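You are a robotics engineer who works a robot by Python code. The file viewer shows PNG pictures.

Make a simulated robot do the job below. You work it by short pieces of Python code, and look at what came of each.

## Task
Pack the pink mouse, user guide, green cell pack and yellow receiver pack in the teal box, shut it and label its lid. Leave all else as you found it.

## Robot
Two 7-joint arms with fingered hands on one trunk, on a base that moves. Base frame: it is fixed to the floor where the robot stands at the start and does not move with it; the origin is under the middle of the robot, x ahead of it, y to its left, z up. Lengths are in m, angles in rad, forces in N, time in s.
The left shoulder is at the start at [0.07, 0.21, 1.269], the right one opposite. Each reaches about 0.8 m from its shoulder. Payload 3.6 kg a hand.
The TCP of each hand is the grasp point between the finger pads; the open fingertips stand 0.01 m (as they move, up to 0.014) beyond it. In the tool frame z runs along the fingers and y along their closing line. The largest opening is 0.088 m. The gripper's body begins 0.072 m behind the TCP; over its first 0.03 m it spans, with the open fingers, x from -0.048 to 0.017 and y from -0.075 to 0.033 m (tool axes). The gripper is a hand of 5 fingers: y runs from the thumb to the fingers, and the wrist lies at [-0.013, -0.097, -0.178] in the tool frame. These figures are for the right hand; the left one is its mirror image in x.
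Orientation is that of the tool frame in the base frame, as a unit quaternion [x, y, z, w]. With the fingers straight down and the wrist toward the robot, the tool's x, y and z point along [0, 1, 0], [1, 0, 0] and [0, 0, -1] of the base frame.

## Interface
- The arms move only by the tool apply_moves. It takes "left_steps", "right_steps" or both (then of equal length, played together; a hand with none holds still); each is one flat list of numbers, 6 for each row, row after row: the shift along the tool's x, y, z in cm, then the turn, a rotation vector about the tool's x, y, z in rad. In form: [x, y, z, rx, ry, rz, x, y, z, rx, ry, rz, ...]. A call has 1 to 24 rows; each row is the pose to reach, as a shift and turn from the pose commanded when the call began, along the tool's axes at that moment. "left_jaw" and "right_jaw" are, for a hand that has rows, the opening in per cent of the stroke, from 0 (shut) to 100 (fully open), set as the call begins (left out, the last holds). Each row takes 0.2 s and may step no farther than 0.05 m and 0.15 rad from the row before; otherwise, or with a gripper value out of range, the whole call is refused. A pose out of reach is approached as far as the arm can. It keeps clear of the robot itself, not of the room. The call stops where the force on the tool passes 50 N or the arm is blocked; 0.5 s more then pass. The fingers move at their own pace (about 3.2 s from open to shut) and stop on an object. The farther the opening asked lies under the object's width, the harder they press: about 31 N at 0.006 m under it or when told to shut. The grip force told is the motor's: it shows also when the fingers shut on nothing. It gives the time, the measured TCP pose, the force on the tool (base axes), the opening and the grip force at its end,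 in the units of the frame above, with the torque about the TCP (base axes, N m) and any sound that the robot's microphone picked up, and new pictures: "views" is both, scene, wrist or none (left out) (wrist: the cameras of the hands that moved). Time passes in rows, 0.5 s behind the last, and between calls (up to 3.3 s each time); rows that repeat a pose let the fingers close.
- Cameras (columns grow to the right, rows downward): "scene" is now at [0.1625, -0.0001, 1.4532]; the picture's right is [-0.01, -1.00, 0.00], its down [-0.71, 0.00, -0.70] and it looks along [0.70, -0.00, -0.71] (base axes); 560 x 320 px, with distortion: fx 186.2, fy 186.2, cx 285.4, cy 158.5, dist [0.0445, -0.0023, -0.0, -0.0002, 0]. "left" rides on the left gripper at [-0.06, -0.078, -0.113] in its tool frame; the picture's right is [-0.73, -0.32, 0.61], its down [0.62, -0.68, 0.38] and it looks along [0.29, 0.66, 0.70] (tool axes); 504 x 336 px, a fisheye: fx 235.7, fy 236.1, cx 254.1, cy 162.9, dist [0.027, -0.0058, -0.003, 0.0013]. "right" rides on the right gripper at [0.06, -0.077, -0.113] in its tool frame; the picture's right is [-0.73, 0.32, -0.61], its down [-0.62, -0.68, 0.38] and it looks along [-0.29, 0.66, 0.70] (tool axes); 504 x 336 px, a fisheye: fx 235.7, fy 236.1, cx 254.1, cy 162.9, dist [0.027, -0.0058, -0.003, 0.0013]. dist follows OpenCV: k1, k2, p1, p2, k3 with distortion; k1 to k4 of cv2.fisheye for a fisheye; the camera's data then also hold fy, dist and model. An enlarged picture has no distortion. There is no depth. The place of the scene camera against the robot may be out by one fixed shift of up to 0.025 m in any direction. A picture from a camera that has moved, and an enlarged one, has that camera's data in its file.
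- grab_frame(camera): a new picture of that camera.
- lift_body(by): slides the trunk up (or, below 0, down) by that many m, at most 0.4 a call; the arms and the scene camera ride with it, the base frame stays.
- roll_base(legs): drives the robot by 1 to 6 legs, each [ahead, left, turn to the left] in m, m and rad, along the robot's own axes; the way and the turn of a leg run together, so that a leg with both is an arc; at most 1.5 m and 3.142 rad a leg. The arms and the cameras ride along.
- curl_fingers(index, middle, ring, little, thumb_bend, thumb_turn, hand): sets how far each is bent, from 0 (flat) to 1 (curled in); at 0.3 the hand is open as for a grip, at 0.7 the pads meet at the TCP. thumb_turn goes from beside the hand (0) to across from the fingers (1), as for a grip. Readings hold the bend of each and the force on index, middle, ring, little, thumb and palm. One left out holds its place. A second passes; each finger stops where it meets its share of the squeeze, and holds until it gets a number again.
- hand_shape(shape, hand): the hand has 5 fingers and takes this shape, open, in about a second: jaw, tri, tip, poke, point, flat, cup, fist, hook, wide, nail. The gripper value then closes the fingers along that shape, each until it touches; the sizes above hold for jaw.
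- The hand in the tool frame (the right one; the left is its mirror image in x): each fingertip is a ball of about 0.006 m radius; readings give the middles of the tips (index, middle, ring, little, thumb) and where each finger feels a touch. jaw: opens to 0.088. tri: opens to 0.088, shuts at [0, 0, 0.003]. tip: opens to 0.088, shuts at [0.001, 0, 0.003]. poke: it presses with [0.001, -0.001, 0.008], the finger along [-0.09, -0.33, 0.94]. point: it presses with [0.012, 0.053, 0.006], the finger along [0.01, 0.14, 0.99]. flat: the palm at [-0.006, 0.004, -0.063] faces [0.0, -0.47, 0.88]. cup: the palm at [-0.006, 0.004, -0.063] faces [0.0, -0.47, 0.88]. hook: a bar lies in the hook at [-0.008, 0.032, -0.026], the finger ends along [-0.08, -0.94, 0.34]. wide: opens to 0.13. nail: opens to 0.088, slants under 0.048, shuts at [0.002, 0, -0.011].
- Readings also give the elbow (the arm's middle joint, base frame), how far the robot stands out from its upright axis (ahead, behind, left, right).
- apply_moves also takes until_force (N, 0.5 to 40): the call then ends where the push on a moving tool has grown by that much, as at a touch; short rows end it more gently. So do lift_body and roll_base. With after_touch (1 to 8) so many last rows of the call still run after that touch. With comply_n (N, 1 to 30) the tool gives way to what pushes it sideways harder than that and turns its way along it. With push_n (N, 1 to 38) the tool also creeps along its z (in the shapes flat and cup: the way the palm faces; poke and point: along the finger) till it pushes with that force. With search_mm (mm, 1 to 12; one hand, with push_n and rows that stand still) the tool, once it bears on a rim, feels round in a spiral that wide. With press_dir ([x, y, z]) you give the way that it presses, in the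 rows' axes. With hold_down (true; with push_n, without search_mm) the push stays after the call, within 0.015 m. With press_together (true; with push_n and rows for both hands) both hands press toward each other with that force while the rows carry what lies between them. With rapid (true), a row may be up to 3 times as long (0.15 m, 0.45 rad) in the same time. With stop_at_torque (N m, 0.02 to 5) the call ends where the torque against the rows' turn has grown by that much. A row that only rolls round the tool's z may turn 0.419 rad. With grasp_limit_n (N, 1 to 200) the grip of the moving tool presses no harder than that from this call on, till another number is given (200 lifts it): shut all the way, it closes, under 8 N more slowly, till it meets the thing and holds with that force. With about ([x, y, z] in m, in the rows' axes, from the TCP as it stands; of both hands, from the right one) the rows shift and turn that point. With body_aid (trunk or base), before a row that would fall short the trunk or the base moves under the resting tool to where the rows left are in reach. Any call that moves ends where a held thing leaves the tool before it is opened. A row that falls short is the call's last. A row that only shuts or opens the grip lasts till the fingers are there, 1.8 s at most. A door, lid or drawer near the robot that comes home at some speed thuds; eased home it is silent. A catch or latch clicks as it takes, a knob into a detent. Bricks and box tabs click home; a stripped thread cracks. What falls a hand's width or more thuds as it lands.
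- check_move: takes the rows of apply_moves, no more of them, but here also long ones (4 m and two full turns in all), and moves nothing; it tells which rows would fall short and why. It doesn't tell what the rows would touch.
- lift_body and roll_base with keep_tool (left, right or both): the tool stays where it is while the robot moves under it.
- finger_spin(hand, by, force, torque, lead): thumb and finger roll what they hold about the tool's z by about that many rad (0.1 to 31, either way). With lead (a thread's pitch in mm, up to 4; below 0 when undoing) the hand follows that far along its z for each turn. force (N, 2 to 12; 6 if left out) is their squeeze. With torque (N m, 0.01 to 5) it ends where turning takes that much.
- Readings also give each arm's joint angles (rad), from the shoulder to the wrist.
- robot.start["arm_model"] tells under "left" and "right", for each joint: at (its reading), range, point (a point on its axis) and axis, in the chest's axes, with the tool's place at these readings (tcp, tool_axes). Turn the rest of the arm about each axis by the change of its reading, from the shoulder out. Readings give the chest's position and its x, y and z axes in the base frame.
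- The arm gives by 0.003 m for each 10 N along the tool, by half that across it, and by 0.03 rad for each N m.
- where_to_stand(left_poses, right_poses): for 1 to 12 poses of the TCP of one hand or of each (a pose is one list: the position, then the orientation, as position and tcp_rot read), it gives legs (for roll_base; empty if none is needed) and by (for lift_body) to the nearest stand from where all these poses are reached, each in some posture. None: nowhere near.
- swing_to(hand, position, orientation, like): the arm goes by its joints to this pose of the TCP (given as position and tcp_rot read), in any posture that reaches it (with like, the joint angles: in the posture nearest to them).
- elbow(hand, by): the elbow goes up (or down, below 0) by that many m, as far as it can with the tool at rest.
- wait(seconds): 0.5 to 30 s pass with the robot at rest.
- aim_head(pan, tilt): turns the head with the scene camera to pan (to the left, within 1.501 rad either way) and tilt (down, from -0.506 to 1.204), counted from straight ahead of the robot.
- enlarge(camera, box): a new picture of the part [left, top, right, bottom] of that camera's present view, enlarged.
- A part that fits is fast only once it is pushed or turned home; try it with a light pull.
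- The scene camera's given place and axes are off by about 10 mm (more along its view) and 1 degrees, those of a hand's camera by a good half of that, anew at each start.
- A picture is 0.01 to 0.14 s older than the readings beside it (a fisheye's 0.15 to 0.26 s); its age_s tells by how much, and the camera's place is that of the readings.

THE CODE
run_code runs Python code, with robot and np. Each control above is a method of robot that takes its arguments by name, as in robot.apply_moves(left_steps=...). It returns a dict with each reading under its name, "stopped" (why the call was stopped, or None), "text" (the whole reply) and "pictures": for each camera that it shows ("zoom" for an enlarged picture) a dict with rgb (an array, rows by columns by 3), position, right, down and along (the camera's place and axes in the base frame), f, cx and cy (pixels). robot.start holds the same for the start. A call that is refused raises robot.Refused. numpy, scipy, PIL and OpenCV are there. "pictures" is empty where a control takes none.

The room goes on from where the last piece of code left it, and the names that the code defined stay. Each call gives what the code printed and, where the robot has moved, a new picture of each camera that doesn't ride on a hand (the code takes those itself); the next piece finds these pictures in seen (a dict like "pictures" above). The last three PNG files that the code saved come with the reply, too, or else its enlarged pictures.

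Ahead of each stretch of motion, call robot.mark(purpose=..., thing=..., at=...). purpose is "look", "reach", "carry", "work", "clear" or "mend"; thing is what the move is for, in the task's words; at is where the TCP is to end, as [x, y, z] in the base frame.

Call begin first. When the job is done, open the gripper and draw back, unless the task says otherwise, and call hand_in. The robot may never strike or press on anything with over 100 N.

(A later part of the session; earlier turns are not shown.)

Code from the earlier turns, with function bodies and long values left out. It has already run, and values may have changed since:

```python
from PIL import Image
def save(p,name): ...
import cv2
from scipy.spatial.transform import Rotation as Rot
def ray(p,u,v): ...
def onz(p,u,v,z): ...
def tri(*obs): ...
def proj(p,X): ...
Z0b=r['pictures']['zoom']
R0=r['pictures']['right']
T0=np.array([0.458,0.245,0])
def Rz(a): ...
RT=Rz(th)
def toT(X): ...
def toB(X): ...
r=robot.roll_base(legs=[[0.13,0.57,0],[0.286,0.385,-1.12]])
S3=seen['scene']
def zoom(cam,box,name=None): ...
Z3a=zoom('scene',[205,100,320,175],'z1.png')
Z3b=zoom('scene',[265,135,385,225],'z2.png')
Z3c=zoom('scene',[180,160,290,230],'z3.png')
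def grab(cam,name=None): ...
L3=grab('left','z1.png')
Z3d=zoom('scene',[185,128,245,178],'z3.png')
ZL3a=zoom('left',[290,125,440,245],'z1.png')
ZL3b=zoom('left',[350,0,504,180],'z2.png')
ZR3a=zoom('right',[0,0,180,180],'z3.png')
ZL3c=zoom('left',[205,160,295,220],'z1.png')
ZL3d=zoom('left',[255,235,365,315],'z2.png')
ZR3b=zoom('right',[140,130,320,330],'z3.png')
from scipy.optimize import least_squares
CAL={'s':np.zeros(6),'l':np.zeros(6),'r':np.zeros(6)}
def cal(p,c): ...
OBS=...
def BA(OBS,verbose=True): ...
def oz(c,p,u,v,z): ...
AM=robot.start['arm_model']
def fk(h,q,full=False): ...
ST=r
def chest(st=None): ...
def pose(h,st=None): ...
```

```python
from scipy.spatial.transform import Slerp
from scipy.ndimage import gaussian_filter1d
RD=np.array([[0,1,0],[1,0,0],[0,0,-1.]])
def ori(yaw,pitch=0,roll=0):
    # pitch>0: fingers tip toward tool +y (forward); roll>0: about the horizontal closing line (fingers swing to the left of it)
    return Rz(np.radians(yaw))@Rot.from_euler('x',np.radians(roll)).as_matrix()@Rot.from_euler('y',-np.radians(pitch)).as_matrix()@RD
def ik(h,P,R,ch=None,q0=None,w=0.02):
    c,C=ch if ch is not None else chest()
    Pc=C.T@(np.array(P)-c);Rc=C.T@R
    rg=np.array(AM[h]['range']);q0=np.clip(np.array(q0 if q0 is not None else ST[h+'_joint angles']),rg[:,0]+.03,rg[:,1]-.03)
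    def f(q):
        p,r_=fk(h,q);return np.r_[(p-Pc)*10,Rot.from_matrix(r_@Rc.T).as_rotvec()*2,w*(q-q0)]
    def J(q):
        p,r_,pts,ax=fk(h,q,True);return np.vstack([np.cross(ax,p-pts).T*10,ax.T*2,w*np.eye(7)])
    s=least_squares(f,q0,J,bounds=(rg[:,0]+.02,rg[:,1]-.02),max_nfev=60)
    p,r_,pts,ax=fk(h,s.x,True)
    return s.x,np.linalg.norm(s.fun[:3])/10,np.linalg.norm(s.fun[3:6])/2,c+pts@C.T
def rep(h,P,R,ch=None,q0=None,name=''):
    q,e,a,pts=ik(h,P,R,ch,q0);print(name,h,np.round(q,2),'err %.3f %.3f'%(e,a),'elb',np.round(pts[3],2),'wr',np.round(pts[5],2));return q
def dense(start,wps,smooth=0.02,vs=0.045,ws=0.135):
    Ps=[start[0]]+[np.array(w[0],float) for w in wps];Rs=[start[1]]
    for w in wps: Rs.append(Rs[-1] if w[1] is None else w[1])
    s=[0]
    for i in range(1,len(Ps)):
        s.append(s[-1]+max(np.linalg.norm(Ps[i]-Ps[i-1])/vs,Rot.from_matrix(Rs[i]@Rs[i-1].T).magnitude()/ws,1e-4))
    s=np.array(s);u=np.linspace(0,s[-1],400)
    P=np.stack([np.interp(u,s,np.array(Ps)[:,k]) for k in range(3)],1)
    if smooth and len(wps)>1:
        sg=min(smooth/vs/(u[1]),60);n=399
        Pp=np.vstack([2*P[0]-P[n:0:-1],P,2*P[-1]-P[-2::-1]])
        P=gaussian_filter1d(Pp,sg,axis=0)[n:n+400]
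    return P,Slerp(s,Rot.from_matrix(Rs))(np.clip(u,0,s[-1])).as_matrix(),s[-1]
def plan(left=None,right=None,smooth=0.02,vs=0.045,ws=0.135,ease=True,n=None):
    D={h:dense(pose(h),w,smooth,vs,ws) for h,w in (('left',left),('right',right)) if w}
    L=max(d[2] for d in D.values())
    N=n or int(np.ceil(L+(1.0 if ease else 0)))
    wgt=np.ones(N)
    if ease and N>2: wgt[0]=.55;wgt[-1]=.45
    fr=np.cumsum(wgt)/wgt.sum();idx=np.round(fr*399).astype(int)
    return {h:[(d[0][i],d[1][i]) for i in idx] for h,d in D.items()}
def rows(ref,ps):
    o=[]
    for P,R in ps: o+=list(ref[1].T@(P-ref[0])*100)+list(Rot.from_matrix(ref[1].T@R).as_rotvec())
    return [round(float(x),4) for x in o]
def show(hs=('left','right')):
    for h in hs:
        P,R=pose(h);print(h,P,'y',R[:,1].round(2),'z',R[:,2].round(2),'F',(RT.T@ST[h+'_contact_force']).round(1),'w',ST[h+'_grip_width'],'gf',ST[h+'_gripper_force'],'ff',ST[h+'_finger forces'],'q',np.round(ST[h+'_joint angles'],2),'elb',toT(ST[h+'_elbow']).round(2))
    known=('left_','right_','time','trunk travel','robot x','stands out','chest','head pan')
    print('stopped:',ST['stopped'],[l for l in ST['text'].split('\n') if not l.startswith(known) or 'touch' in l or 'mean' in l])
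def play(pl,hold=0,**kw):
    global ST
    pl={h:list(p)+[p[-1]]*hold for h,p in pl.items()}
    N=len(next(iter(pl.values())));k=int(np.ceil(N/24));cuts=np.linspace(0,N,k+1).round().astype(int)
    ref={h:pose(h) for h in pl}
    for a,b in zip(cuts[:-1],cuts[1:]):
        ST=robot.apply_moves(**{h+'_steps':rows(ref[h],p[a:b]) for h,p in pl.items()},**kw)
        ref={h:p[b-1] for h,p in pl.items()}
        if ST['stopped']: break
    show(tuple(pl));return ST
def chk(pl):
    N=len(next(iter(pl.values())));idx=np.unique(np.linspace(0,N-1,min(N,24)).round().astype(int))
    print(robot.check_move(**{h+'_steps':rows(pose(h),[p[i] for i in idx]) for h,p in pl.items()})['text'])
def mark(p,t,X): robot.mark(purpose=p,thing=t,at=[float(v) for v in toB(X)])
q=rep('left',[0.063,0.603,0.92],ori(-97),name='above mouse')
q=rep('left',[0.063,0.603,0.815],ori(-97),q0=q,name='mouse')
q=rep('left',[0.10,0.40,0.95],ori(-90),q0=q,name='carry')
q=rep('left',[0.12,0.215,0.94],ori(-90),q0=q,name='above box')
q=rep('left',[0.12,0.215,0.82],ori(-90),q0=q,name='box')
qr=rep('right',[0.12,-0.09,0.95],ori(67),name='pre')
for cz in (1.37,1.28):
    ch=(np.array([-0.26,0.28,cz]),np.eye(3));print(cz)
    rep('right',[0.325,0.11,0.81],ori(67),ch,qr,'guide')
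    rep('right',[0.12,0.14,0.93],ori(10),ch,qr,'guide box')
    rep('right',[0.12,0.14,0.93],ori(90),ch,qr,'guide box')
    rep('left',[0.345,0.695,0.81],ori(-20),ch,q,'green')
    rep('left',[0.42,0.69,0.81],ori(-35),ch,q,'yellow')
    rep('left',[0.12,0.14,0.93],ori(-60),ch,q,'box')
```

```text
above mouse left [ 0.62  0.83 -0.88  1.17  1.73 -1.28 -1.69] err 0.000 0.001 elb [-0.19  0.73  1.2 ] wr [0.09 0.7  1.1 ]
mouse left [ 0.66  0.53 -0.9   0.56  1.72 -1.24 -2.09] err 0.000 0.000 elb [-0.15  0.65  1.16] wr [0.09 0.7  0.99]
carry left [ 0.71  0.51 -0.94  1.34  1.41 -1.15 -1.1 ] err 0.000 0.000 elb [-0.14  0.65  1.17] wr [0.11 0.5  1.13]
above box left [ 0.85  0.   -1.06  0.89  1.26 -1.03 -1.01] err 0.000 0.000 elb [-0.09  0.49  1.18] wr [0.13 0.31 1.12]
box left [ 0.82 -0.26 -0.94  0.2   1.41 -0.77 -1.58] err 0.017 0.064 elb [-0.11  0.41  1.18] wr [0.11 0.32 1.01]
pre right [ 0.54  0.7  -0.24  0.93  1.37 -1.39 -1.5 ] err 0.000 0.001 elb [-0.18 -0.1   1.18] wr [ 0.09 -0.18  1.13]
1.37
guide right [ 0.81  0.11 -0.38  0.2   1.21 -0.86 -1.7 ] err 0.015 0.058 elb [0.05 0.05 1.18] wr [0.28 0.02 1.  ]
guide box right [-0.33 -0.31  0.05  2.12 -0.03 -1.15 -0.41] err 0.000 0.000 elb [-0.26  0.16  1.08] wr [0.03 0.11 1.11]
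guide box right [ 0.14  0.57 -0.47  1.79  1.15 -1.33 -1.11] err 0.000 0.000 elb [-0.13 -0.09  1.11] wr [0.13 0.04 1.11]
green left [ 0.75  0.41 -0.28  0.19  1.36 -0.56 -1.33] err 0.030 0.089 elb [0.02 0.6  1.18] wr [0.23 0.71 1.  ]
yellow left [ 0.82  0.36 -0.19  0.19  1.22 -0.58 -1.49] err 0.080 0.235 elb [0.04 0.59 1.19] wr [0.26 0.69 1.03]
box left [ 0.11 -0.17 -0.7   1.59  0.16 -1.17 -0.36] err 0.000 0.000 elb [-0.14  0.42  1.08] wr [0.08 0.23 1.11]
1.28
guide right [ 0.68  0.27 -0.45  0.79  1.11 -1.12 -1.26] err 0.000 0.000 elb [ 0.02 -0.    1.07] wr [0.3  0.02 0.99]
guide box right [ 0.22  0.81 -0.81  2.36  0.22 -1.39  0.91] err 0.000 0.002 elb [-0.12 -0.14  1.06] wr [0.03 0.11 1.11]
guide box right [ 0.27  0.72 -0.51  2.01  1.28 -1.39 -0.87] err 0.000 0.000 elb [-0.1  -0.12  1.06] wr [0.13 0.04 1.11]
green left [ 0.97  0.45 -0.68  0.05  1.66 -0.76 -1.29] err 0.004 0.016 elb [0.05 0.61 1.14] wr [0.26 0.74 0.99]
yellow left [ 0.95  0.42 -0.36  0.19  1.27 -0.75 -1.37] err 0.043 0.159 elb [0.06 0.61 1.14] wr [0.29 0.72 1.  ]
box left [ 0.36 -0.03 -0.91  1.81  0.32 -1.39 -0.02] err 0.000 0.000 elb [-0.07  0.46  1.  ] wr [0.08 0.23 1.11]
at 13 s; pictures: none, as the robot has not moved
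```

```python
def quad(a,b,c,d,st=0.01):
    a,b,c,d=map(np.array,(a,b,c,d));n=int(max(np.linalg.norm(b-a),np.linalg.norm(c-d))/st)+2;m=int(max(np.linalg.norm(d-a),np.linalg.norm(c-b))/st)+2
    u,v=np.meshgrid(np.linspace(0,1,n),np.linspace(0,1,m));u=u.reshape(-1,1);v=v.reshape(-1,1)
    return (a*(1-u)+b*u)*(1-v)+(d*(1-u)+c*u)*v
ENV={'lid':np.vstack([quad([.185,.075,.886],[.182,.277,.886],[.18,.277,1.09],[.19,.075,1.09]),
 quad([.187,.075,.89],[.19,.075,1.015],[.19,0,.985],[.19,0,.93]),quad([.182,.277,.89],[.18,.277,1.015],[.18,.353,.985],[.18,.353,.93])]),
 'box':np.vstack([quad([x0,y0,.806],[x1,y1,.806],[x1,y1,.886],[x0,y0,.886]) for x0,y0,x1,y1 in [(.05,.07,.05,.288),(.185,.07,.185,.288),(.05,.068,.185,.068),(.05,.078,.185,.078),(.05,.278,.185,.278),(.05,.288,.185,.288)]]),
 'board':quad([.2415,.618,.805],[.252,.2,.805],[.402,.2,1.07],[.391,.62,1.07]),
 'disp':quad(*[oz('l',ZL3a,u,v,0.878) for u,v in [(50,257),(162,122),(352,283),(230,400)]])}
def segd(P,a,b):
    t=np.clip((P-a)@(b-a)/max((b-a)@(b-a),1e-9),0,1);return np.linalg.norm(P-a-t[:,None]*(b-a),axis=1).min()
def clear(h,P,R,pts):
    m=np.array([1 if h=='right' else -1,1,1]);W=lambda v:np.array(P)+R@(np.array(v)*m)
    caps={'upper':(pts[1],pts[3],.06),'fore':(pts[3],pts[5],.05),'wrist':(pts[5],W([-.013,-.04,-.10]),.045),'cam':(W([.06,-.08,-.12]),W([.045,-.10,-.15]),.025)}
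    o={}
    for k,(a,b,r_) in caps.items():
        d=[(round(float(segd(E,a,b)-r_),3),n) for n,E in ENV.items()];o[k]=min(d)
    return o
print('legs',oz('s',S3,328,261,0),oz('s',S3,228,261,0),'base',oz('s',S3,262,294,.25),oz('s',S3,312,294,.25),oz('s',S3,243,315,.25))
for cx,cy,cz in [(-.27,.15,1.28),(-.27,.10,1.28),(-.27,.10,1.25),(-.25,.12,1.3)]:
    ch=(np.array([cx,cy,cz]),np.eye(3));print(ch[0])
    for P,R in [([0.325,0.11,0.81],ori(67)),([0.32,0.09,0.86],ori(67)),([0.25,-0.09,0.90],ori(80)),([0.09,-0.05,0.92],ori(85)),([0.11,0.18,0.92],ori(90)),([0.11,0.18,0.82],ori(90))]:
        q,e,a,pts=ik('right',P,R,ch,qr);print(P,q.round(2),round(e,3),round(a,3),pts[3].round(2),clear('right',P,R,pts))
zoom('scene',[325,150,385,200],'z1.png')
Image.fromarray(Z0b['rgb'][170:260,410:505]).resize((950,900),Image.BICUBIC).save('z2.png')
Image.fromarray(R0['rgb'][0:70,150:240]).resize((900,700),Image.BICUBIC).save('z3.png')
```

```text
legs [0.0229 0.0043 0.    ] [0.0046 0.7264 0.    ] base [-0.1877  0.4341  0.25  ] [-0.1801  0.1594  0.25  ] [-0.2745  0.523   0.25  ]
[-0.27  0.15  1.28]
[0.325, 0.11, 0.81] [ 0.77  0.03 -0.53  0.65  0.97 -0.99 -1.11] 0.0 0.0 [ 0.03 -0.05  1.08] {'upper': (0.133, 'lid'), 'fore': (-0.012, 'lid'), 'wrist': (0.064, 'lid'), 'cam': (0.025, 'lid')}
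[0.32, 0.09, 0.86] [ 0.7   0.14 -0.52  0.98  0.93 -1.16 -0.94] 0.0 0.0 [ 0.01 -0.09  1.06] {'upper': (0.152, 'lid'), 'fore': (0.02, 'lid'), 'wrist': (0.068, 'lid'), 'cam': (0.019, 'lid')}
[0.25, -0.09, 0.9] [ 0.57  0.63 -0.48  1.32  1.37 -1.39 -1.21] 0.0 0.0 [-0.04 -0.23  1.08] {'upper': (0.282, 'lid'), 'fore': (0.165, 'lid'), 'wrist': (0.103, 'lid'), 'cam': (0.138, 'lid')}
[0.09, -0.05, 0.92] [ 0.03  0.79 -0.25  2.06  1.31 -1.39 -0.96] 0.0 0.0 [-0.17 -0.27  1.06] {'upper': (0.372, 'box'), 'fore': (0.159, 'lid'), 'wrist': (0.088, 'lid'), 'cam': (0.19, 'lid')}
[0.11, 0.18, 0.92] [ 0.44  0.31 -0.82  1.88  0.94 -1.39 -0.6 ] 0.0 0.0 [-0.06 -0.13  1.02] {'upper': (0.205, 'box'), 'fore': (0.017, 'lid'), 'wrist': (0.018, 'lid'), 'cam': (0.099, 'lid')}
[0.11, 0.18, 0.82] [ 0.24  0.18 -0.69  1.62  0.8  -1.29 -0.92] 0.0 0.0 [-0.11 -0.1   0.99] {'upper': (0.191, 'box'), 'fore': (0.015, 'lid'), 'wrist': (0.017, 'lid'), 'cam': (0.029, 'box')}
[-0.27  0.1   1.28]
[0.325, 0.11, 0.81] [ 0.83 -0.09 -0.56  0.5   0.95 -0.91 -1.1 ] 0.0 0.0 [ 0.04 -0.07  1.09] {'upper': (0.138, 'lid'), 'fore': (-0.004, 'lid'), 'wrist': (0.064, 'lid'), 'cam': (0.025, 'lid')}
[0.32, 0.09, 0.86] [ 0.73  0.04 -0.55  0.91  0.87 -1.11 -0.89] 0.0 0.0 [ 0.02 -0.11  1.07] {'upper': (0.157, 'lid'), 'fore': (0.025, 'lid'), 'wrist': (0.068, 'lid'), 'cam': (0.019, 'lid')}
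[0.25, -0.09, 0.9] [ 0.55  0.54 -0.48  1.38  1.26 -1.39 -1.11] 0.0 0.0 [-0.04 -0.26  1.06] {'upper': (0.293, 'lid'), 'fore': (0.166, 'lid'), 'wrist': (0.103, 'lid'), 'cam': (0.138, 'lid')}
[0.09, -0.05, 0.92] [ 0.11  0.7  -0.38  2.09  1.2  -1.39 -0.83] 0.0 0.0 [-0.15 -0.3   1.04] {'upper': (0.382, 'box'), 'fore': (0.159, 'lid'), 'wrist': (0.088, 'lid'), 'cam': (0.19, 'lid')}
[0.11, 0.18, 0.92] [ 0.47  0.17 -0.87  1.79  0.85 -1.39 -0.56] 0.0 0.0 [-0.05 -0.14  1.02] {'upper': (0.205, 'box'), 'fore': (0.017, 'lid'), 'wrist': (0.018, 'lid'), 'cam': (0.099, 'lid')}
[0.11, 0.18, 0.82] [ 0.28  0.06 -0.74  1.53  0.72 -1.26 -0.88] 0.0 0.0 [-0.1  -0.11  0.99] {'upper': (0.193, 'box'), 'fore': (0.015, 'lid'), 'wrist': (0.017, 'lid'), 'cam': (0.029, 'box')}
[-0.27  0.1   1.25]
[0.325, 0.11, 0.81] [ 0.78 -0.04 -0.56  0.72  0.89 -1.02 -0.96] 0.0 0.0 [ 0.03 -0.08  1.05] {'upper': (0.132, 'lid'), 'fore': (-0.015, 'lid'), 'wrist': (0.064, 'lid'), 'cam': (0.025, 'lid')}
[0.32, 0.09, 0.86] [ 0.74  0.06 -0.55  1.02  0.86 -1.19 -0.82] 0.0 0.0 [ 0.02 -0.11  1.04] {'upper': (0.15, 'lid'), 'fore': (0.018, 'lid'), 'wrist': (0.068, 'lid'), 'cam': (0.019, 'lid')}
[0.25, -0.09, 0.9] [ 0.61  0.61 -0.55  1.45  1.33 -1.39 -1.03] 0.0 0.0 [-0.03 -0.27  1.05] {'upper': (0.299, 'lid'), 'fore': (0.166, 'lid'), 'wrist': (0.103, 'lid'), 'cam': (0.138, 'lid')}
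[0.09, -0.05, 0.92] [ 0.18  0.77 -0.41  2.15  1.27 -1.39 -0.75] 0.0 0.0 [-0.14 -0.32  1.03] {'upper': (0.376, 'box'), 'fore': (0.159, 'lid'), 'wrist': (0.088, 'lid'), 'cam': (0.19, 'lid')}
[0.11, 0.18, 0.92] [ 0.58  0.22 -0.93  1.84  0.93 -1.39 -0.45] 0.0 0.0 [-0.02 -0.15  1.  ] {'upper': (0.202, 'box'), 'fore': (0.017, 'lid'), 'wrist': (0.018, 'lid'), 'cam': (0.099, 'lid')}
[0.11, 0.18, 0.82] [ 0.3   0.07 -0.74  1.62  0.72 -1.33 -0.81] 0.0 0.0 [-0.09 -0.11  0.96] {'upper': (0.182, 'box'), 'fore': (0.015, 'lid'), 'wrist': (0.017, 'lid'), 'cam': (0.029, 'box')}
[-0.25  0.12  1.3 ]
[0.325, 0.11, 0.81] [ 0.71 -0.02 -0.55  0.67  0.92 -0.94 -1.07] 0.0 0.0 [ 0.04 -0.07  1.08] {'upper': (0.136, 'lid'), 'fore': (-0.007, 'lid'), 'wrist': (0.064, 'lid'), 'cam': (0.025, 'lid')}
[0.32, 0.09, 0.86] [ 0.64  0.09 -0.53  1.02  0.87 -1.12 -0.9 ] 0.0 0.0 [ 0.02 -0.1   1.07] {'upper': (0.156, 'lid'), 'fore': (0.024, 'lid'), 'wrist': (0.068, 'lid'), 'cam': (0.019, 'lid')}
[0.25, -0.09, 0.9] [ 0.45  0.56 -0.41  1.42  1.25 -1.39 -1.17] 0.0 0.0 [-0.04 -0.24  1.07] {'upper': (0.288, 'lid'), 'fore': (0.166, 'lid'), 'wrist': (0.103, 'lid'), 'cam': (0.138, 'lid')}
[0.09, -0.05, 0.92] [-0.03  0.72 -0.29  2.1   1.2  -1.37 -0.92] 0.0 0.0 [-0.16 -0.29  1.06] {'upper': (0.382, 'box'), 'fore': (0.159, 'lid'), 'wrist': (0.088, 'lid'), 'cam': (0.19, 'lid')}
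[0.11, 0.18, 0.92] [ 0.36  0.21 -0.83  1.86  0.81 -1.39 -0.61] 0.0 0.0 [-0.06 -0.14  1.02] {'upper': (0.207, 'box'), 'fore': (0.017, 'lid'), 'wrist': (0.018, 'lid'), 'cam': (0.099, 'lid')}
[0.11, 0.18, 0.82] [ 0.2   0.11 -0.72  1.57  0.71 -1.23 -0.92] 0.0 0.0 [-0.1  -0.11  1.  ] {'upper': (0.198, 'box'), 'fore': (0.015, 'lid'), 'wrist': (0.017, 'lid'), 'cam': (0.029, 'box')}
at 13 s; pictures: z1.png, z2.png, z3.png
```

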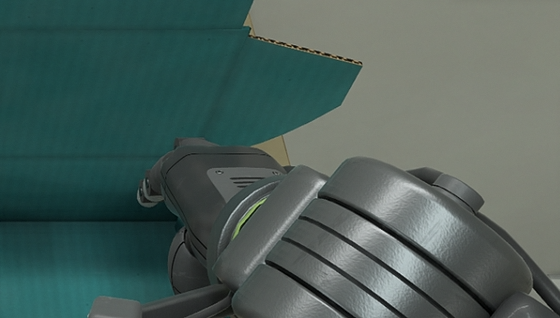

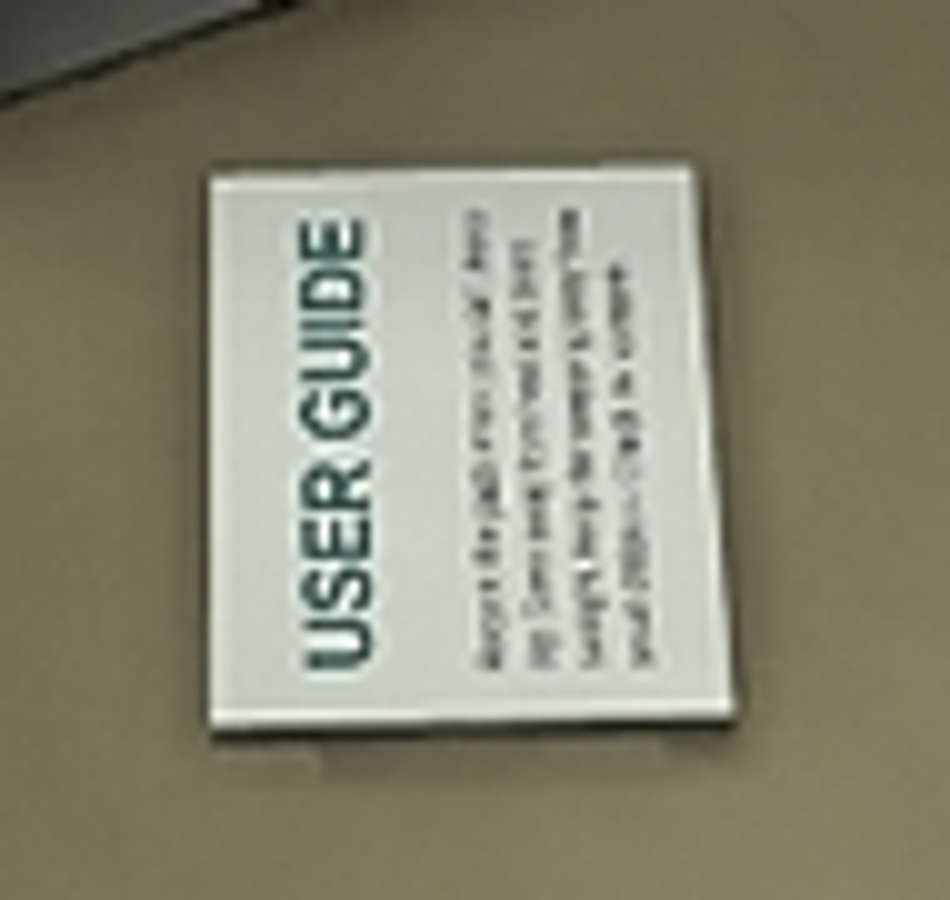

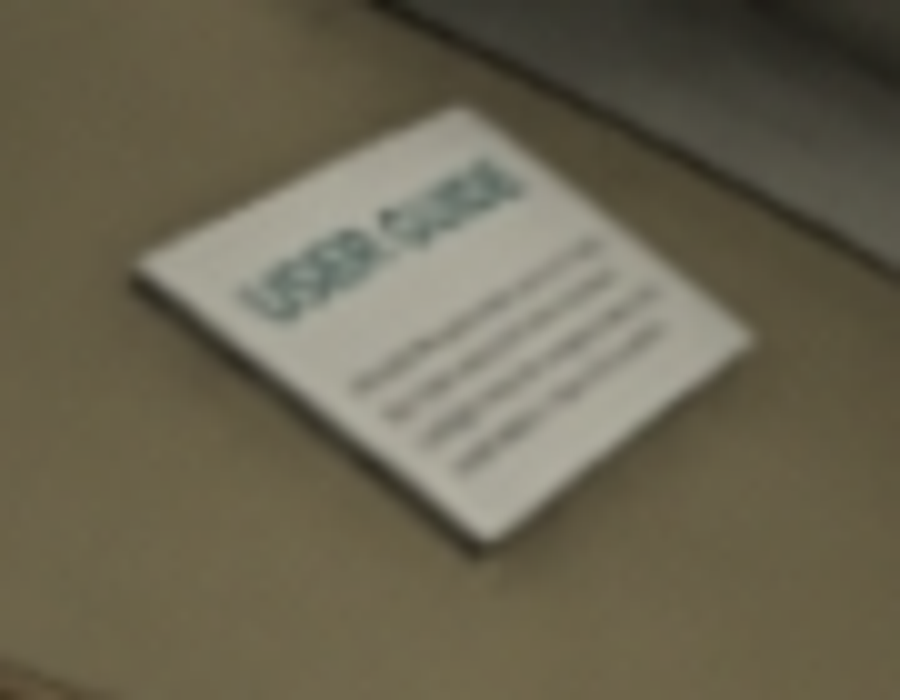

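```python
ch=(np.array([-.30,-.03,1.28]),Rz(np.radians(30)))
for P,R in [([0.325,0.11,0.81],ori(67)),([0.32,0.09,0.86],ori(67)),([0.25,-0.11,0.90],ori(75)),([0.09,-0.05,0.92],ori(85)),([0.11,0.18,0.92],ori(90)),([0.11,0.18,0.82],ori(90))]:
    q,e,a,pts=ik('right',P,R,ch,qr);print(P,q.round(2),round(e,3),round(a,3),pts[3].round(2),clear('right',P,R,pts))
def base():
    x,y,h=ST['robot x, y, heading'];p=toT([x,y,0]);return np.array([p[0],p[1],h-np.arctan2(RT[1,0],RT[0,0])])
def leg(a,b):
    t=b[2]-a[2];d=Rz(-a[2]-t/2)@np.r_[b[0]-a[0],b[1]-a[1],0]/np.sinc(t/2/np.pi);return [float(d[0]),float(d[1]),float(t)]
print(base(),leg(base(),[-.30,-.03,np.radians(30)]))
pl=plan(right=[([0.023,-0.054,0.99],ori(45))]);chk(pl)
mark('reach','user guide',[0.325,0.11,0.81])
play(pl)
```

```text
[0.325, 0.11, 0.81] [ 0.58  0.25 -0.32  0.94  0.78 -0.93 -0.69] 0.0 0.0 [ 0.06 -0.14  1.05] {'upper': (0.143, 'lid'), 'fore': (0.002, 'lid'), 'wrist': (0.064, 'lid'), 'cam': (0.025, 'lid')}
[0.32, 0.09, 0.86] [ 0.51  0.32 -0.27  1.22  0.75 -1.11 -0.58] 0.0 0.0 [ 0.05 -0.17  1.04] {'upper': (0.166, 'lid'), 'fore': (0.032, 'lid'), 'wrist': (0.068, 'lid'), 'cam': (0.019, 'lid')}
[0.25, -0.11, 0.9] [-0.04  0.66  0.15  1.76  1.13 -1.32 -0.8 ] 0.0 0.0 [-0.02 -0.34  1.04] {'upper': (0.338, 'lid'), 'fore': (0.181, 'lid'), 'wrist': (0.12, 'lid'), 'cam': (0.151, 'lid')}
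[0.09, -0.05, 0.92] [-0.34  0.53  0.09  2.31  0.95 -1.39 -0.62] 0.0 0.0 [-0.11 -0.34  1.02] {'upper': (0.379, 'lid'), 'fore': (0.159, 'lid'), 'wrist': (0.088, 'lid'), 'cam': (0.19, 'lid')}
[0.11, 0.18, 0.92] [ 0.34  0.23 -0.53  1.83  0.65 -1.39 -0.39] 0.0 0.0 [-0.   -0.16  1.  ] {'upper': (0.193, 'lid'), 'fore': (0.017, 'lid'), 'wrist': (0.018, 'lid'), 'cam': (0.099, 'lid')}
[0.11, 0.18, 0.82] [ 0.21  0.12 -0.45  1.57  0.58 -1.18 -0.65] 0.0 0.0 [-0.05 -0.16  0.99] {'upper': (0.203, 'box'), 'fore': (0.015, 'lid'), 'wrist': (0.017, 'lid'), 'cam': (0.029, 'box')}
[-0.4     0.3067  0.    ] [0.009576524108373355, -0.3551853438846997, 0.5235987755982988]
every row is in reach
right fingertips at the last pose, as now bent (base frame): [[0.469, 0.19, 0.989], [0.465, 0.176, 0.988], [0.461, 0.163, 0.991], [0.455, 0.152, 1.007], [0.374, 0.218, 0.99]]
right [ 0.0236 -0.0495  0.9902] y [0.71 0.71 0.  ] z [ 0.  0. -1.] F [ 0.1 -0.2 -0.6] w 0.0878 gf 0.0 ff [0.0, 0.0, 0.0, 0.0, 0.1, 0.0] q [ 0.19  1.39 -0.7   1.8   1.68 -0.57 -0.69] elb [-0.29 -0.2   1.3 ]
stopped: None ["right joints allow a turn about the tool's z of: [0.175, -2.618]"]
at 16 s; pictures: scene
```

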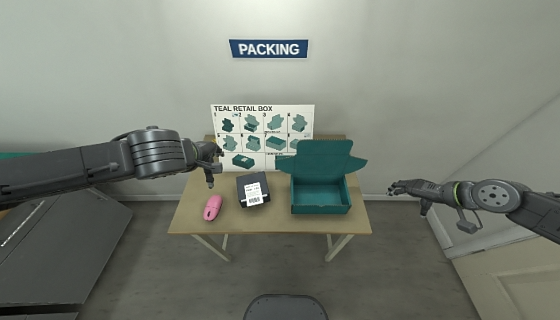

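```python
S4=seen['scene'];Z4a=zoom('scene',[270,135,375,220],'z1.png');Z4b=zoom('scene',[283,172,358,218],'z2.png');R4=grab('right','z3.png')
print(oz('s',S4,424,200,0),oz('s',S4,470,300,0),ST['stands out'])
```

```text
[ 0.5258 -0.8771  0.    ] [-0.1491 -0.8585  0.    ] [0.515, 0.267, 0.529, 0.574]
at 16 s; pictures: z1.png, z2.png, z3.png
```

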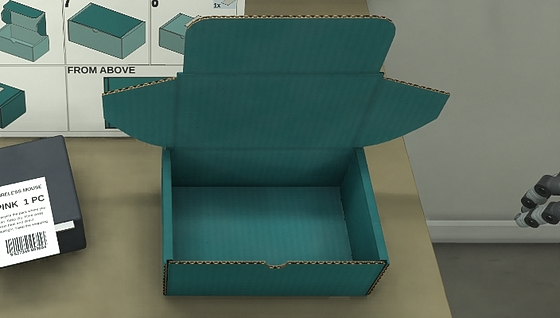

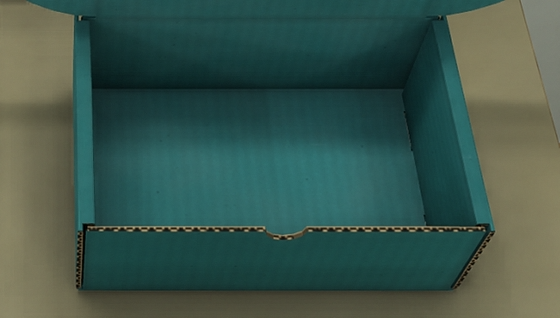

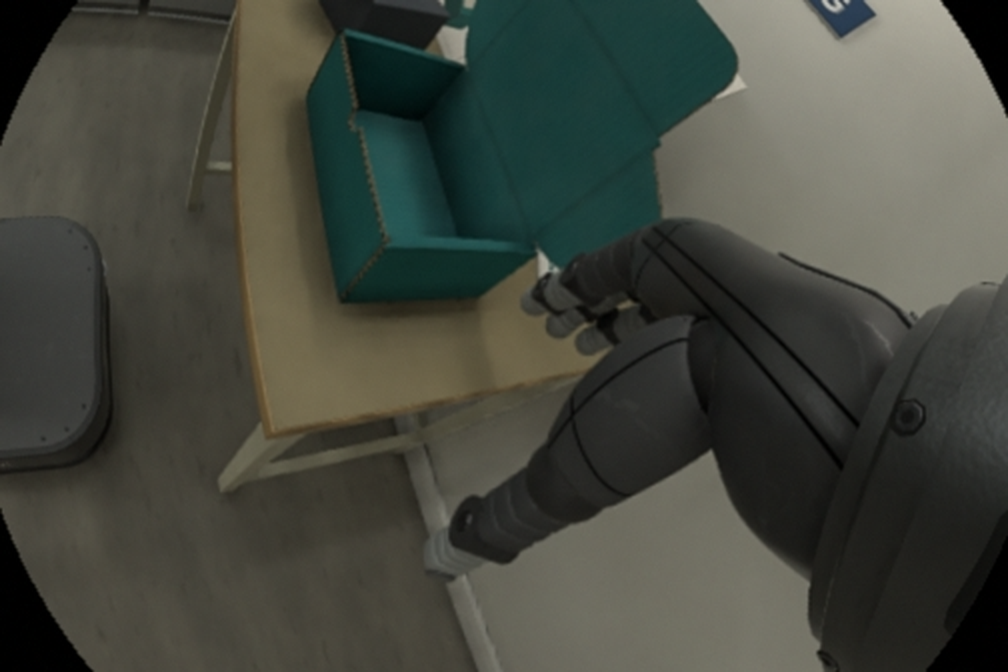

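```python
ZR4a=zoom('right',[140,5,300,165],'z1.png');ZR4b=zoom('right',[230,0,380,150],'z2.png')
```

```text
at 16 s; pictures: z1.png, z2.png
```

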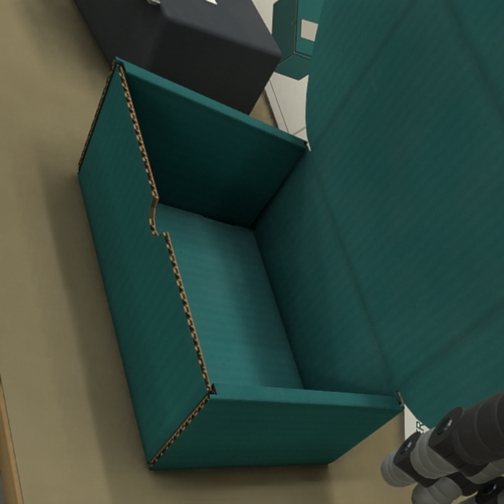

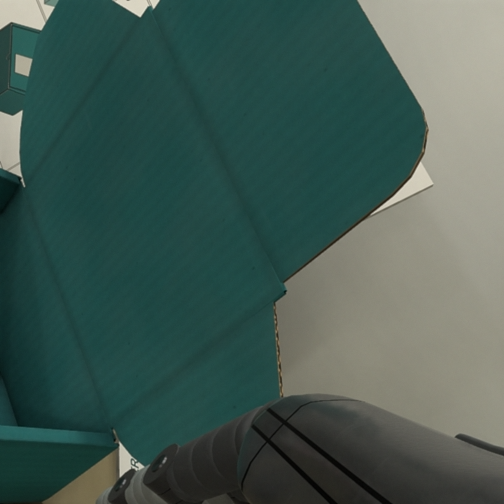

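```python
for k in ('boxBLin','notch'): OBS.pop(k)
OBS['boxFLt']=[('s',Z4b,77,231),('r',ZR3a,280,449),('l',ZL3b,299,470),('r',ZR4a,116,59)]
OBS['boxFLb']=[('s',Z4b,76,290),('l',ZL3b,286,494),('r',ZR3a,281,484),('r',ZR4a,78,176)]
OBS['boxFRt']=[('s',Z4b,495,230),('r',ZR4a,212,398)]
OBS['boxFRb']=[('s',Z4b,457,289),('r',ZR4a,151,470)]
OBS['boxBRt']=[('s',Z4b,446,16),('r',ZR4a,404,408)]
OBS['boxBLt']=[('s',Z4b,74,15),('r',ZR4a,305,140),('l',ZL3a,346,8)]
OBS['boxBRin']+=[('s',Z4b,403,89)]
OBS['notchR']=[('s',Z4b,307,229),('r',ZR4a,166,233),('r',ZR3b,156,169)]
OBS['notchL']=[('s',Z4b,264,229),('r',ZR4a,156,198),('r',ZR3b,116,142)]
OBS['lidR']=[('s',Z4a,386,73),('l',ZL3b,422,132),('r',ZR4b,283,284)]
OBS['boardTR']+=[('r',ZR4b,433,183)]
OBS['tabFR']+=[('r',R4,270/2,433/2)]
PT=BA(OBS)
LM={k:toT(v) for k,v in PT.items()}
def onplane(c,p,u,v,P0,n):
    o,d=ray(cal(p,c),u,v);o=toT(o);d=RT.T@d;n=np.array(n,float);return o+d*((np.array(P0)-o)@n)/(d@n)
n=np.cross(LM['lidL']-LM['boxBRt'],LM['lidR']-LM['boxBLt'])
for u,v in [(103,92),(104,116),(130,137),(163,147),(177,77),(200,16),(380,16),(387,77),(450,93),(436,119),(400,140),(366,146)]: print((u,v),onplane('s',Z4a,u,v,LM['lidL'],n))
```

```text
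{'s': array([ 0.0072,  0.0003,  0.0153, -0.007 , -0.0182, -0.0165]), 'l': array([-0.0019, -0.0015,  0.0051,  0.0026, -0.0048, -0.003 ]), 'r': array([-0.0004,  0.0034, -0.007 ,  0.0019,  0.0044,  0.0029])}
labTL [0.1306 0.4762 0.8833] [1.7, 1.9, 2.5]
labTR [0.1471 0.4201 0.8811] [0.8, 0.1, 0.4]
labBR [0.0613 0.3948 0.8781] [0.4, 0.1, 0.0]
labBL [0.0441 0.4524 0.8792] [0.5, 0.3, 0.2]
boardBL [0.243  0.6199 0.8087] [1.6, 1.0]
boardTR [0.4035 0.2023 1.0685] [0.3, 0.1, 0.2]
boardTL [0.389  0.6205 1.072 ] [0.1, 0.1]
boxFLt [0.0493 0.2903 0.8871] [0.4, 0.8, 0.5, 0.5]
boxFLb [0.0498 0.2886 0.8033] [1.5, 1.3, 1.5, 0.9]
boxBRin [0.1837 0.0843 0.8112] [1.1, 0.6, 1.2]
wingL [0.1813 0.3548 0.9854] [1.6, 1.9, 1.5]
lidL [0.1803 0.2783 1.0208] [3.4, 1.0, 3.8]
lidR [0.1859 0.0879 1.019 ] [3.0, 0.2, 0.6]
tabFR [-0.0085 -0.016   0.7995] [0.9, 0.9, 2.5]
mouseS [0.0582 0.606  0.832 ] [0.4, 0.2]
boxFRt [0.0555 0.0704 0.8878] [0.3, 0.1]
boxFRb [0.0553 0.07   0.8063] [0.3, 0.1]
boxBRt [0.1896 0.0741 0.8881] [0.5, 0.2]
boxBLt [0.1828 0.293  0.8891] [1.6, 0.3, 0.3]
notchR [0.0535 0.1687 0.887 ] [0.9, 0.4, 0.5]
notchL [0.0531 0.1917 0.8869] [0.1, 0.0, 0.0]
(103, 92) [0.1788 0.3528 0.9911]
(104, 116) [0.1797 0.3538 0.9497]
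(130, 137) [0.1814 0.3281 0.9098]
(163, 147) [0.183  0.2925 0.8894]
(177, 77) [0.1804 0.2815 1.0146]
(200, 16) [0.1789 0.2649 1.0995]
(380, 16) [0.1835 0.112  1.0987]
(387, 77) [0.1864 0.0827 1.0135]
(450, 93) [0.1891 0.014  0.9874]
(436, 119) [0.1902 0.0127 0.9422]
(400, 140) [0.1903 0.0381 0.9021]
(366, 146) [0.1896 0.0715 0.8902]
at 16 s; pictures: none, as the robot has not moved
```

```python
mark('reach','user guide',[0.325,0.11,0.81])
ST=robot.roll_base(legs=[leg(base(),[-.30,-.01,np.radians(28)])]);print(ST['stopped'])
ST=robot.lift_body(by=-0.08)
ST=robot.hand_shape(shape='wide',hand='right');show();print(base(),chest()[0],ST['right_fingertips'])
R5=grab('right','z1.png')
```

```text
None
left [0.0126 0.3645 1.0387] y [ 0.88  0.47 -0.  ] z [-0. -0. -1.] F [ 0.8  0.2 -0.6] w 0.0876 gf 0.1 ff [0.1, 0.0, 0.0, 0.1, 0.0, 0.0] q [ 1.22  1.08 -1.46  2.33  0.69 -1.35  1.32] elb [-0.31  0.51  1.23]
right [ 0.2443 -0.1315  0.9094] y [ 0.3   0.96 -0.  ] z [-0. -0. -1.] F [-0.2  0.2 -0.5] w 0.1284 gf 0.0 ff [0.0, 0.0, 0.0, 0.0, 0.1, 0.0] q [ 0.2   1.38 -0.7   1.8   1.68 -0.58 -0.69] elb [ 0.04 -0.41  1.22]
stopped: None []
[-0.2951 -0.0131  0.496 ] [-0.2935 -0.0147  1.2903] [[0.0053, 0.0707, -0.0119], [-0.0091, 0.0706, -0.0095], [-0.0224, 0.0687, -0.0108], [-0.0372, 0.0627, -0.027], [-0.0007, -0.0702, -0.0126]]
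at 21 s; pictures: scene, z1.png
```

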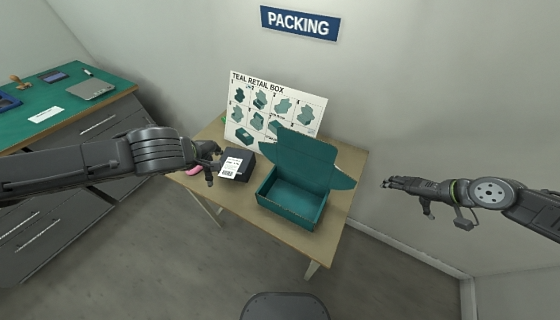

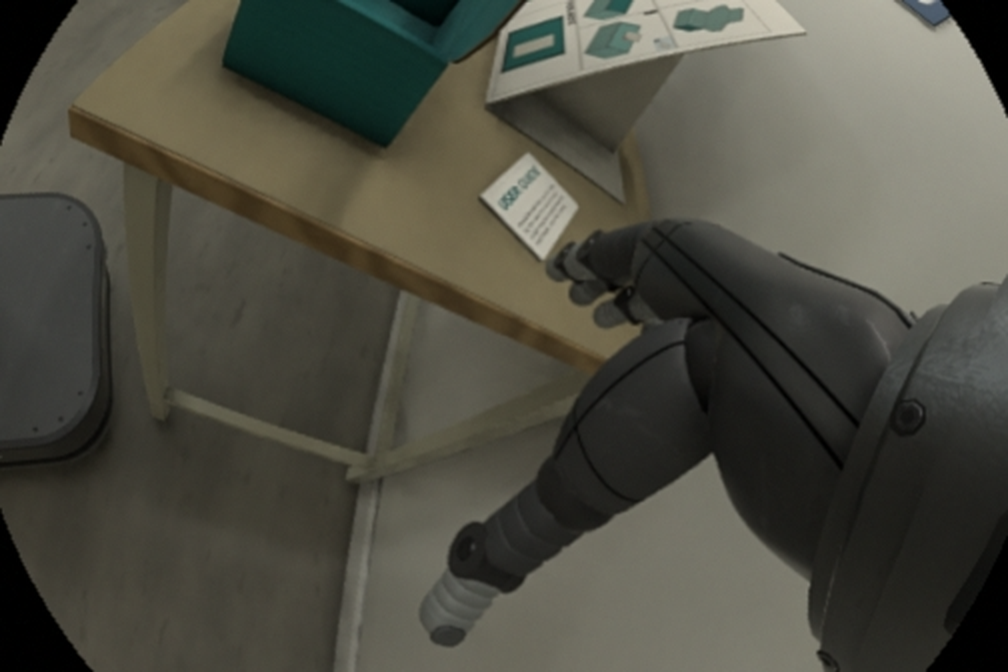

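```python
S5=seen['scene'];ZR5a=zoom('right',[232,68,298,134],'z1.png');ZR5b=zoom('right',[235,0,305,60],'z2.png');Z5a=zoom('scene',[210,145,345,238],'z3.png')
```

```text
at 21 s; pictures: z1.png, z2.png, z3.png
```

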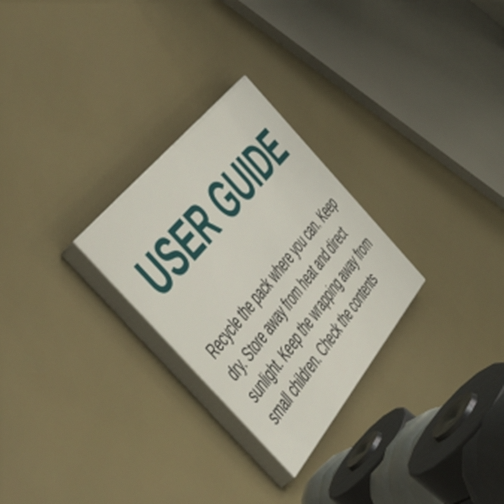

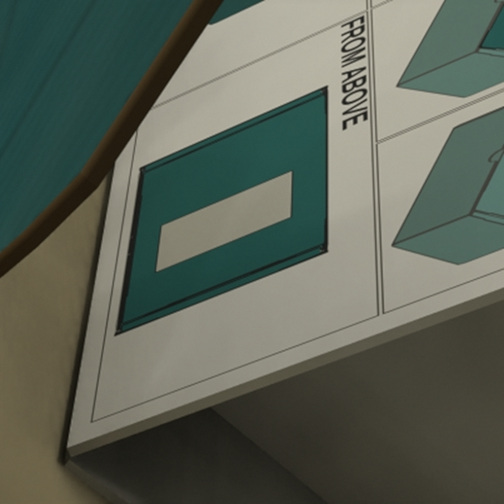

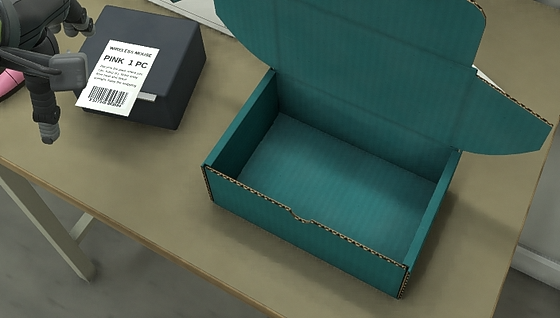

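```python
def register(obs,apply=True):
    global T0,RT
    def f(x):
        R_=RT@Rz(x[2]);t=T0+RT@np.r_[x[:2],0]
        return np.concatenate([(proj(cal(p,c),R_@LM[n]+t)[0]-[u,v])/np.hypot(1.2,p['f']*0.002) for n,c,p,u,v in obs])
    s=least_squares(f,np.zeros(3),x_scale=0.01,loss='soft_l1');print('shift',s.x,'res',s.fun.round(1))
    if apply: T0=T0+RT@np.r_[s.x[:2],0];RT=RT@Rz(s.x[2])
FR3=(T0.copy(),RT.copy())
register([('labTL','s',Z5a,108,40),('labTR','s',Z5a,159,49),('labBR','s',Z5a,130,117),('labBL','s',Z5a,76,106),('boxFLt','s',Z5a,201,165),('boxFLb','s',Z5a,210,204),('boxFRt','s',Z5a,412,273),('boxFRb','s',Z5a,399,299),('boxBRt','s',Z5a,462,152),('boxFRb','r',R5,223/2,66/2),('tabFR','r',R5,71/2,107/2),('boardTR','r',R5,805/2,32/2)])
G=np.array([oz('r',ZR5a,u,v,0.808) for u,v in [(74,242),(245,75),(425,280),(293,478)]]);print(G,G.mean(0),np.linalg.norm(G-np.roll(G,1,0),axis=1))
d=G[1]-G[0]+G[2]-G[3];print(np.degrees(np.arctan2(d[1],d[0])))
print('thick',onplane('r',ZR5a,62,256,G[0],d),onplane('r',ZR5a,283,489,G[3],d))
print('stand',oz('r',R5,487/2,107/2,.803),oz('r',R5,624/2,203/2,.803))
H=cv2.getPerspectiveTransform(np.float32([(141,168),(328,86),(328,251),(115,335)]),np.float32([(0,0),(0,.134),(.22,.134),(.22,0)]))
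print(cv2.perspectiveTransform(np.float32([[(161,226),(291,171),(291,217),(156,271)]]),H))
show()
```

```text
shift [ 0.0025  0.0007 -0.0015] res [ 0.8 -0.6 -0.5  0.2 -1.6  0.  -1.2 -0.2  0.1  0.9  1.8 -0.3 -0.3  0.1  1.2  1.6  0.9  0.1  1.  -1.2  1.3 -0.2 -0.1  0.3]
[[0.2689 0.0764 0.808 ]
 [0.3082 0.1692 0.808 ]
 [0.3726 0.1415 0.808 ]
 [0.3328 0.0486 0.808 ]] [0.3206 0.1089 0.808 ] [0.0697 0.1008 0.0701 0.1011]
66.90956525519184
thick [0.2691 0.0763 0.8031] [0.3334 0.0483 0.8039]
stand [0.258  0.2049 0.803 ] [0.4493 0.2114 0.803 ]
[[[0.1006 0.022 ]
  [0.1001 0.11  ]
  [0.1607 0.1109]
  [0.1594 0.0227]]]
left [0.0095 0.3638 1.0387] y [ 0.88  0.48 -0.  ] z [-0. -0. -1.] F [ 0.8  0.2 -0.6] w 0.0876 gf 0.1 ff [0.1, 0.0, 0.0, 0.1, 0.0, 0.0] q [ 1.22  1.08 -1.46  2.33  0.69 -1.35  1.32] elb [-0.32  0.51  1.23]
right [ 0.242  -0.1318  0.9094] y [ 0.29  0.96 -0.  ] z [-0. -0. -1.] F [-0.2  0.2 -0.5] w 0.1284 gf 0.0 ff [0.0, 0.0, 0.0, 0.0, 0.1, 0.0] q [ 0.2   1.38 -0.7   1.8   1.68 -0.58 -0.69] elb [ 0.04 -0.41  1.22]
stopped: None []
at 21 s; pictures: none, as the robot has not moved
```

```python
Gc=G.mean(0);Rg=ori(66.9)
pl=plan(right=[([0.315,0.06,0.86],Rg),([Gc[0],Gc[1],0.832],Rg)]);chk(pl)
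mark('reach','user guide',[Gc[0],Gc[1],0.805])
play(pl,right_jaw=89);print(ST['right_fingertips'],chest()[0])
R6=grab('right','z1.png');ZR6=zoom('right',[160,110,370,330],'z2.png')
```

```text
every row is in reach
right fingertips at the last pose, as now bent (base frame): [[0.767, 0.009, 0.845], [0.767, -0.005, 0.843], [0.766, -0.019, 0.844], [0.76, -0.033, 0.861], [0.626, -0.003, 0.846]]
right [0.3211 0.1084 0.8338] y [0.39 0.92 0.  ] z [ 0.  0. -1.] F [-0.5 -0.1 -0.1] w 0.1178 gf 0.0 ff [0.0, 0.0, 0.1, 0.0, 0.1, 0.0] q [ 0.7   0.51 -0.87  1.09  1.1  -0.77 -0.42] elb [ 0.1  -0.19  1.09]
stopped: None ["right joints allow a turn about the tool's z of: [1.571, -0.698]"]
[[0.0047, 0.063, -0.0058], [-0.0089, 0.0644, -0.0048], [-0.0225, 0.0645, -0.0074], [-0.0368, 0.0593, -0.026], [0.0, -0.0641, -0.0074]] [-0.2954 -0.0127  1.2902]
at 24 s; pictures: scene, z1.png, z2.png
```

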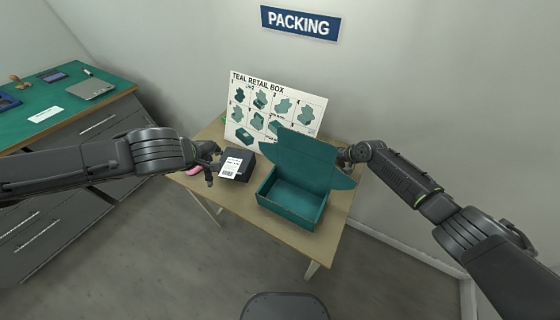

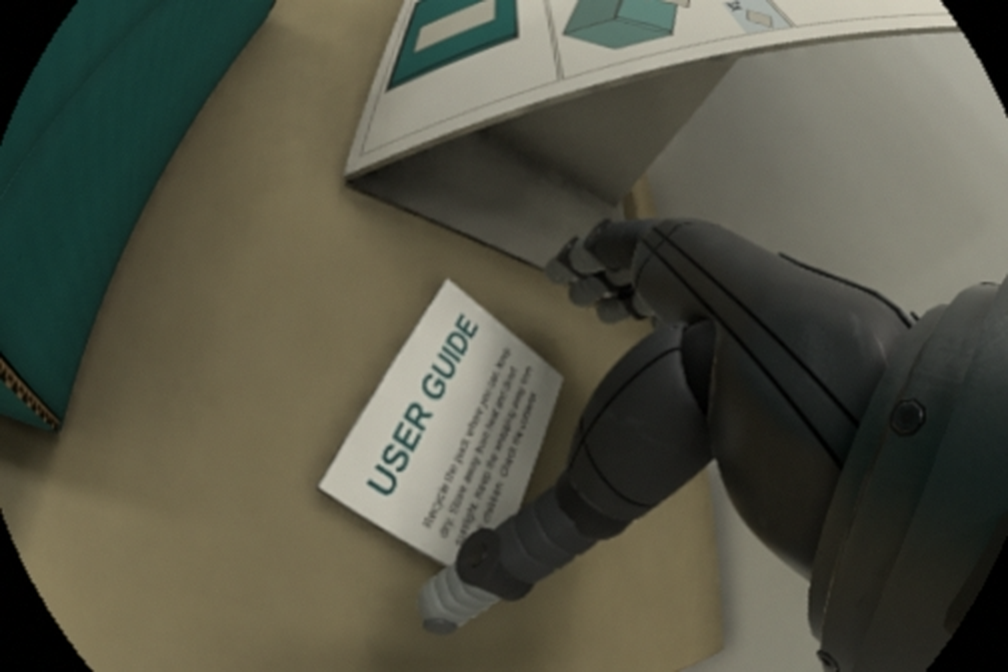

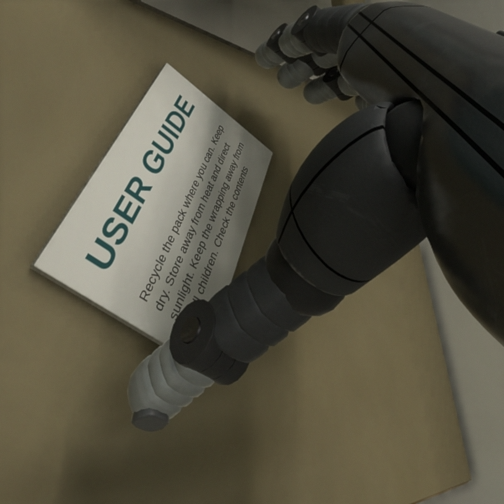

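```python
def tips(h,st=None):
    st=st or ST;P,R=pose(h,st);return P+np.array(st[h+'_fingertips'])@R.T
def t3(*obs):
    x,e=tri(*[(cal(p,c),u,v) for c,p,u,v in obs]);return toT(x),np.round(e,4)
def pj(c,p,X): return proj(cal(p,c),toB(X))
print(pj('r',ZR6,tips('right')));print(proj(ZR6,toB(tips('right'))))
for a,b in [((74,242),(33,267)),((245,75),(166,64)),((425,280),(272,152))]:
    print(t3(('r',ZR5a,*a),('r',ZR6,*b)),oz('r',ZR6,*b,.808))
print(tips('right'))
def armpts(h):
    c,C=chest();return c+fk(h,ST[h+'_joint angles'],True)[2]@C.T
print(clear('right',*pose('right'),armpts('right')))
zoom('scene',[325,125,405,200],'z1.png')
```

```text
[[263.9378  53.395 ]
 [283.8552  71.9782]
 [307.8583  88.1888]
 [359.3635  99.0836]
 [154.3014 366.4693]]
[[266.7337  58.4594]
 [287.3309  77.6261]
 [312.18    94.4367]
 [365.9366 106.3806]
 [149.2494 397.1912]]
(array([0.2691, 0.0743, 0.8097]), array([0.001, 0.001])) [0.2705 0.0744 0.808 ]
(array([0.3065, 0.1628, 0.8121]), array([0.0009, 0.0009])) [0.3097 0.1661 0.808 ]
(array([0.3708, 0.1381, 0.8107]), array([0.0006, 0.0006])) [0.3742 0.1399 0.808 ]
[[0.3413 0.1682 0.8396]
 [0.3544 0.1642 0.8386]
 [0.367  0.159  0.8412]
 [0.3781 0.1486 0.8598]
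 [0.296  0.0494 0.8412]]
{'upper': (0.175, 'lid'), 'fore': (0.031, 'lid'), 'wrist': (0.061, 'lid'), 'cam': (0.021, 'lid')}
at 24 s; pictures: z1.png
```

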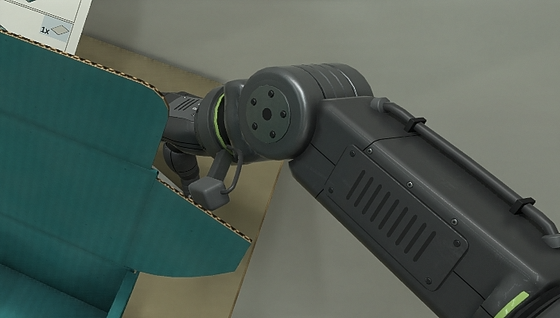

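```python
ST3=r
KN=[]
tp=toB(tips('right'))
KN+=[('r',ZR6,268,57,tp[0],3),('r',ZR6,290,76,tp[1],3),('r',ZR6,316,92,tp[2],3),('r',ZR6,153,400,tp[4],5)]
tp=toB(tips('left',ST3));print(proj(ZL3c,tp),proj(cal(ZL3c,'l'),tp),proj(ZL3d,tp[4]),proj(cal(ZL3d,'l'),tp[4]))
tp=toB(tips('right',ST3));print(proj(ZR3b,tp))
print(proj(cal(Z3b,'s'),tp[4]),proj(cal(Z3c,'s'),toB(tips('left',ST3))[4]))
print([toT(onz(ZR6,*b,.808)) for b in [(33,267),(166,64),(272,152)]])
```

```text
[[ 194.5678   42.9388]
 [ 126.2314  101.7292]
 [  48.5808  153.1461]
 [-101.5872  185.4267]
 [ 454.168   799.871 ]] [[212.8391  55.6269]
 [142.0143 115.5206]
 [ 62.0091 167.997 ]
 [-92.0298 201.3123]
 [489.6661 856.0958]] [[116.2249 237.8616]] [[139.979  275.4851]]
[[345.6075  52.7934]
 [372.0628  74.2072]
 [399.0932  93.0487]
 [452.4894 102.7587]
 [251.0047 321.5352]]
[[332.9142 258.8685]] [[168.6036 105.0642]]
[array([0.2722, 0.0798, 0.808 ]), array([0.3099, 0.169 , 0.808 ]), array([0.3726, 0.1436, 0.808 ])]
at 24 s; pictures: none, as the robot has not moved
```

```python
Rg=ori(66.9,1.0)
mark('reach','user guide',[0.321,0.1075,0.805])
play(plan(right=[([0.321,0.1075,0.798],Rg)],vs=0.004,ease=False),until_force=2.5)
print(tips('right'));R7=grab('right','z1.png')
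```

```text
right [0.3236 0.1074 0.8006] y [0.39 0.92 0.02] z [ 0.01  0.02 -1.  ] F [-0.7 -2.1  5.2] w 0.1159 gf 10.4 ff [0.3, 0.6, 0.0, 0.0, 3.5, 0.0] q [ 0.68  0.44 -0.85  0.94  1.16 -0.68 -0.56] elb [ 0.09 -0.17  1.08]
stopped: stopped in row 9 (right hand): the force on the tool changed by as much as was asked; the commanded pose now lies on the row's line, as far along as the tool got ['right_touch: [[0.0049, 0.0563, 0.0], [-0.0067, 0.0646, 0.0023], -, -, [-0.0001, -0.061, -0.0001]]', "right joints allow a turn about the tool's z of: [1.92, -0.524]", "stopped in row 9 (right hand): the force on the tool changed by as much as was asked; the commanded pose now lies on the row's line, as far along as the tool got"]
[[0.342  0.1632 0.8055]
 [0.3561 0.1608 0.8069]
 [0.3696 0.1577 0.8091]
 [0.3805 0.147  0.8276]
 [0.2989 0.0513 0.8048]]
at 26 s; pictures: scene, z1.png
```

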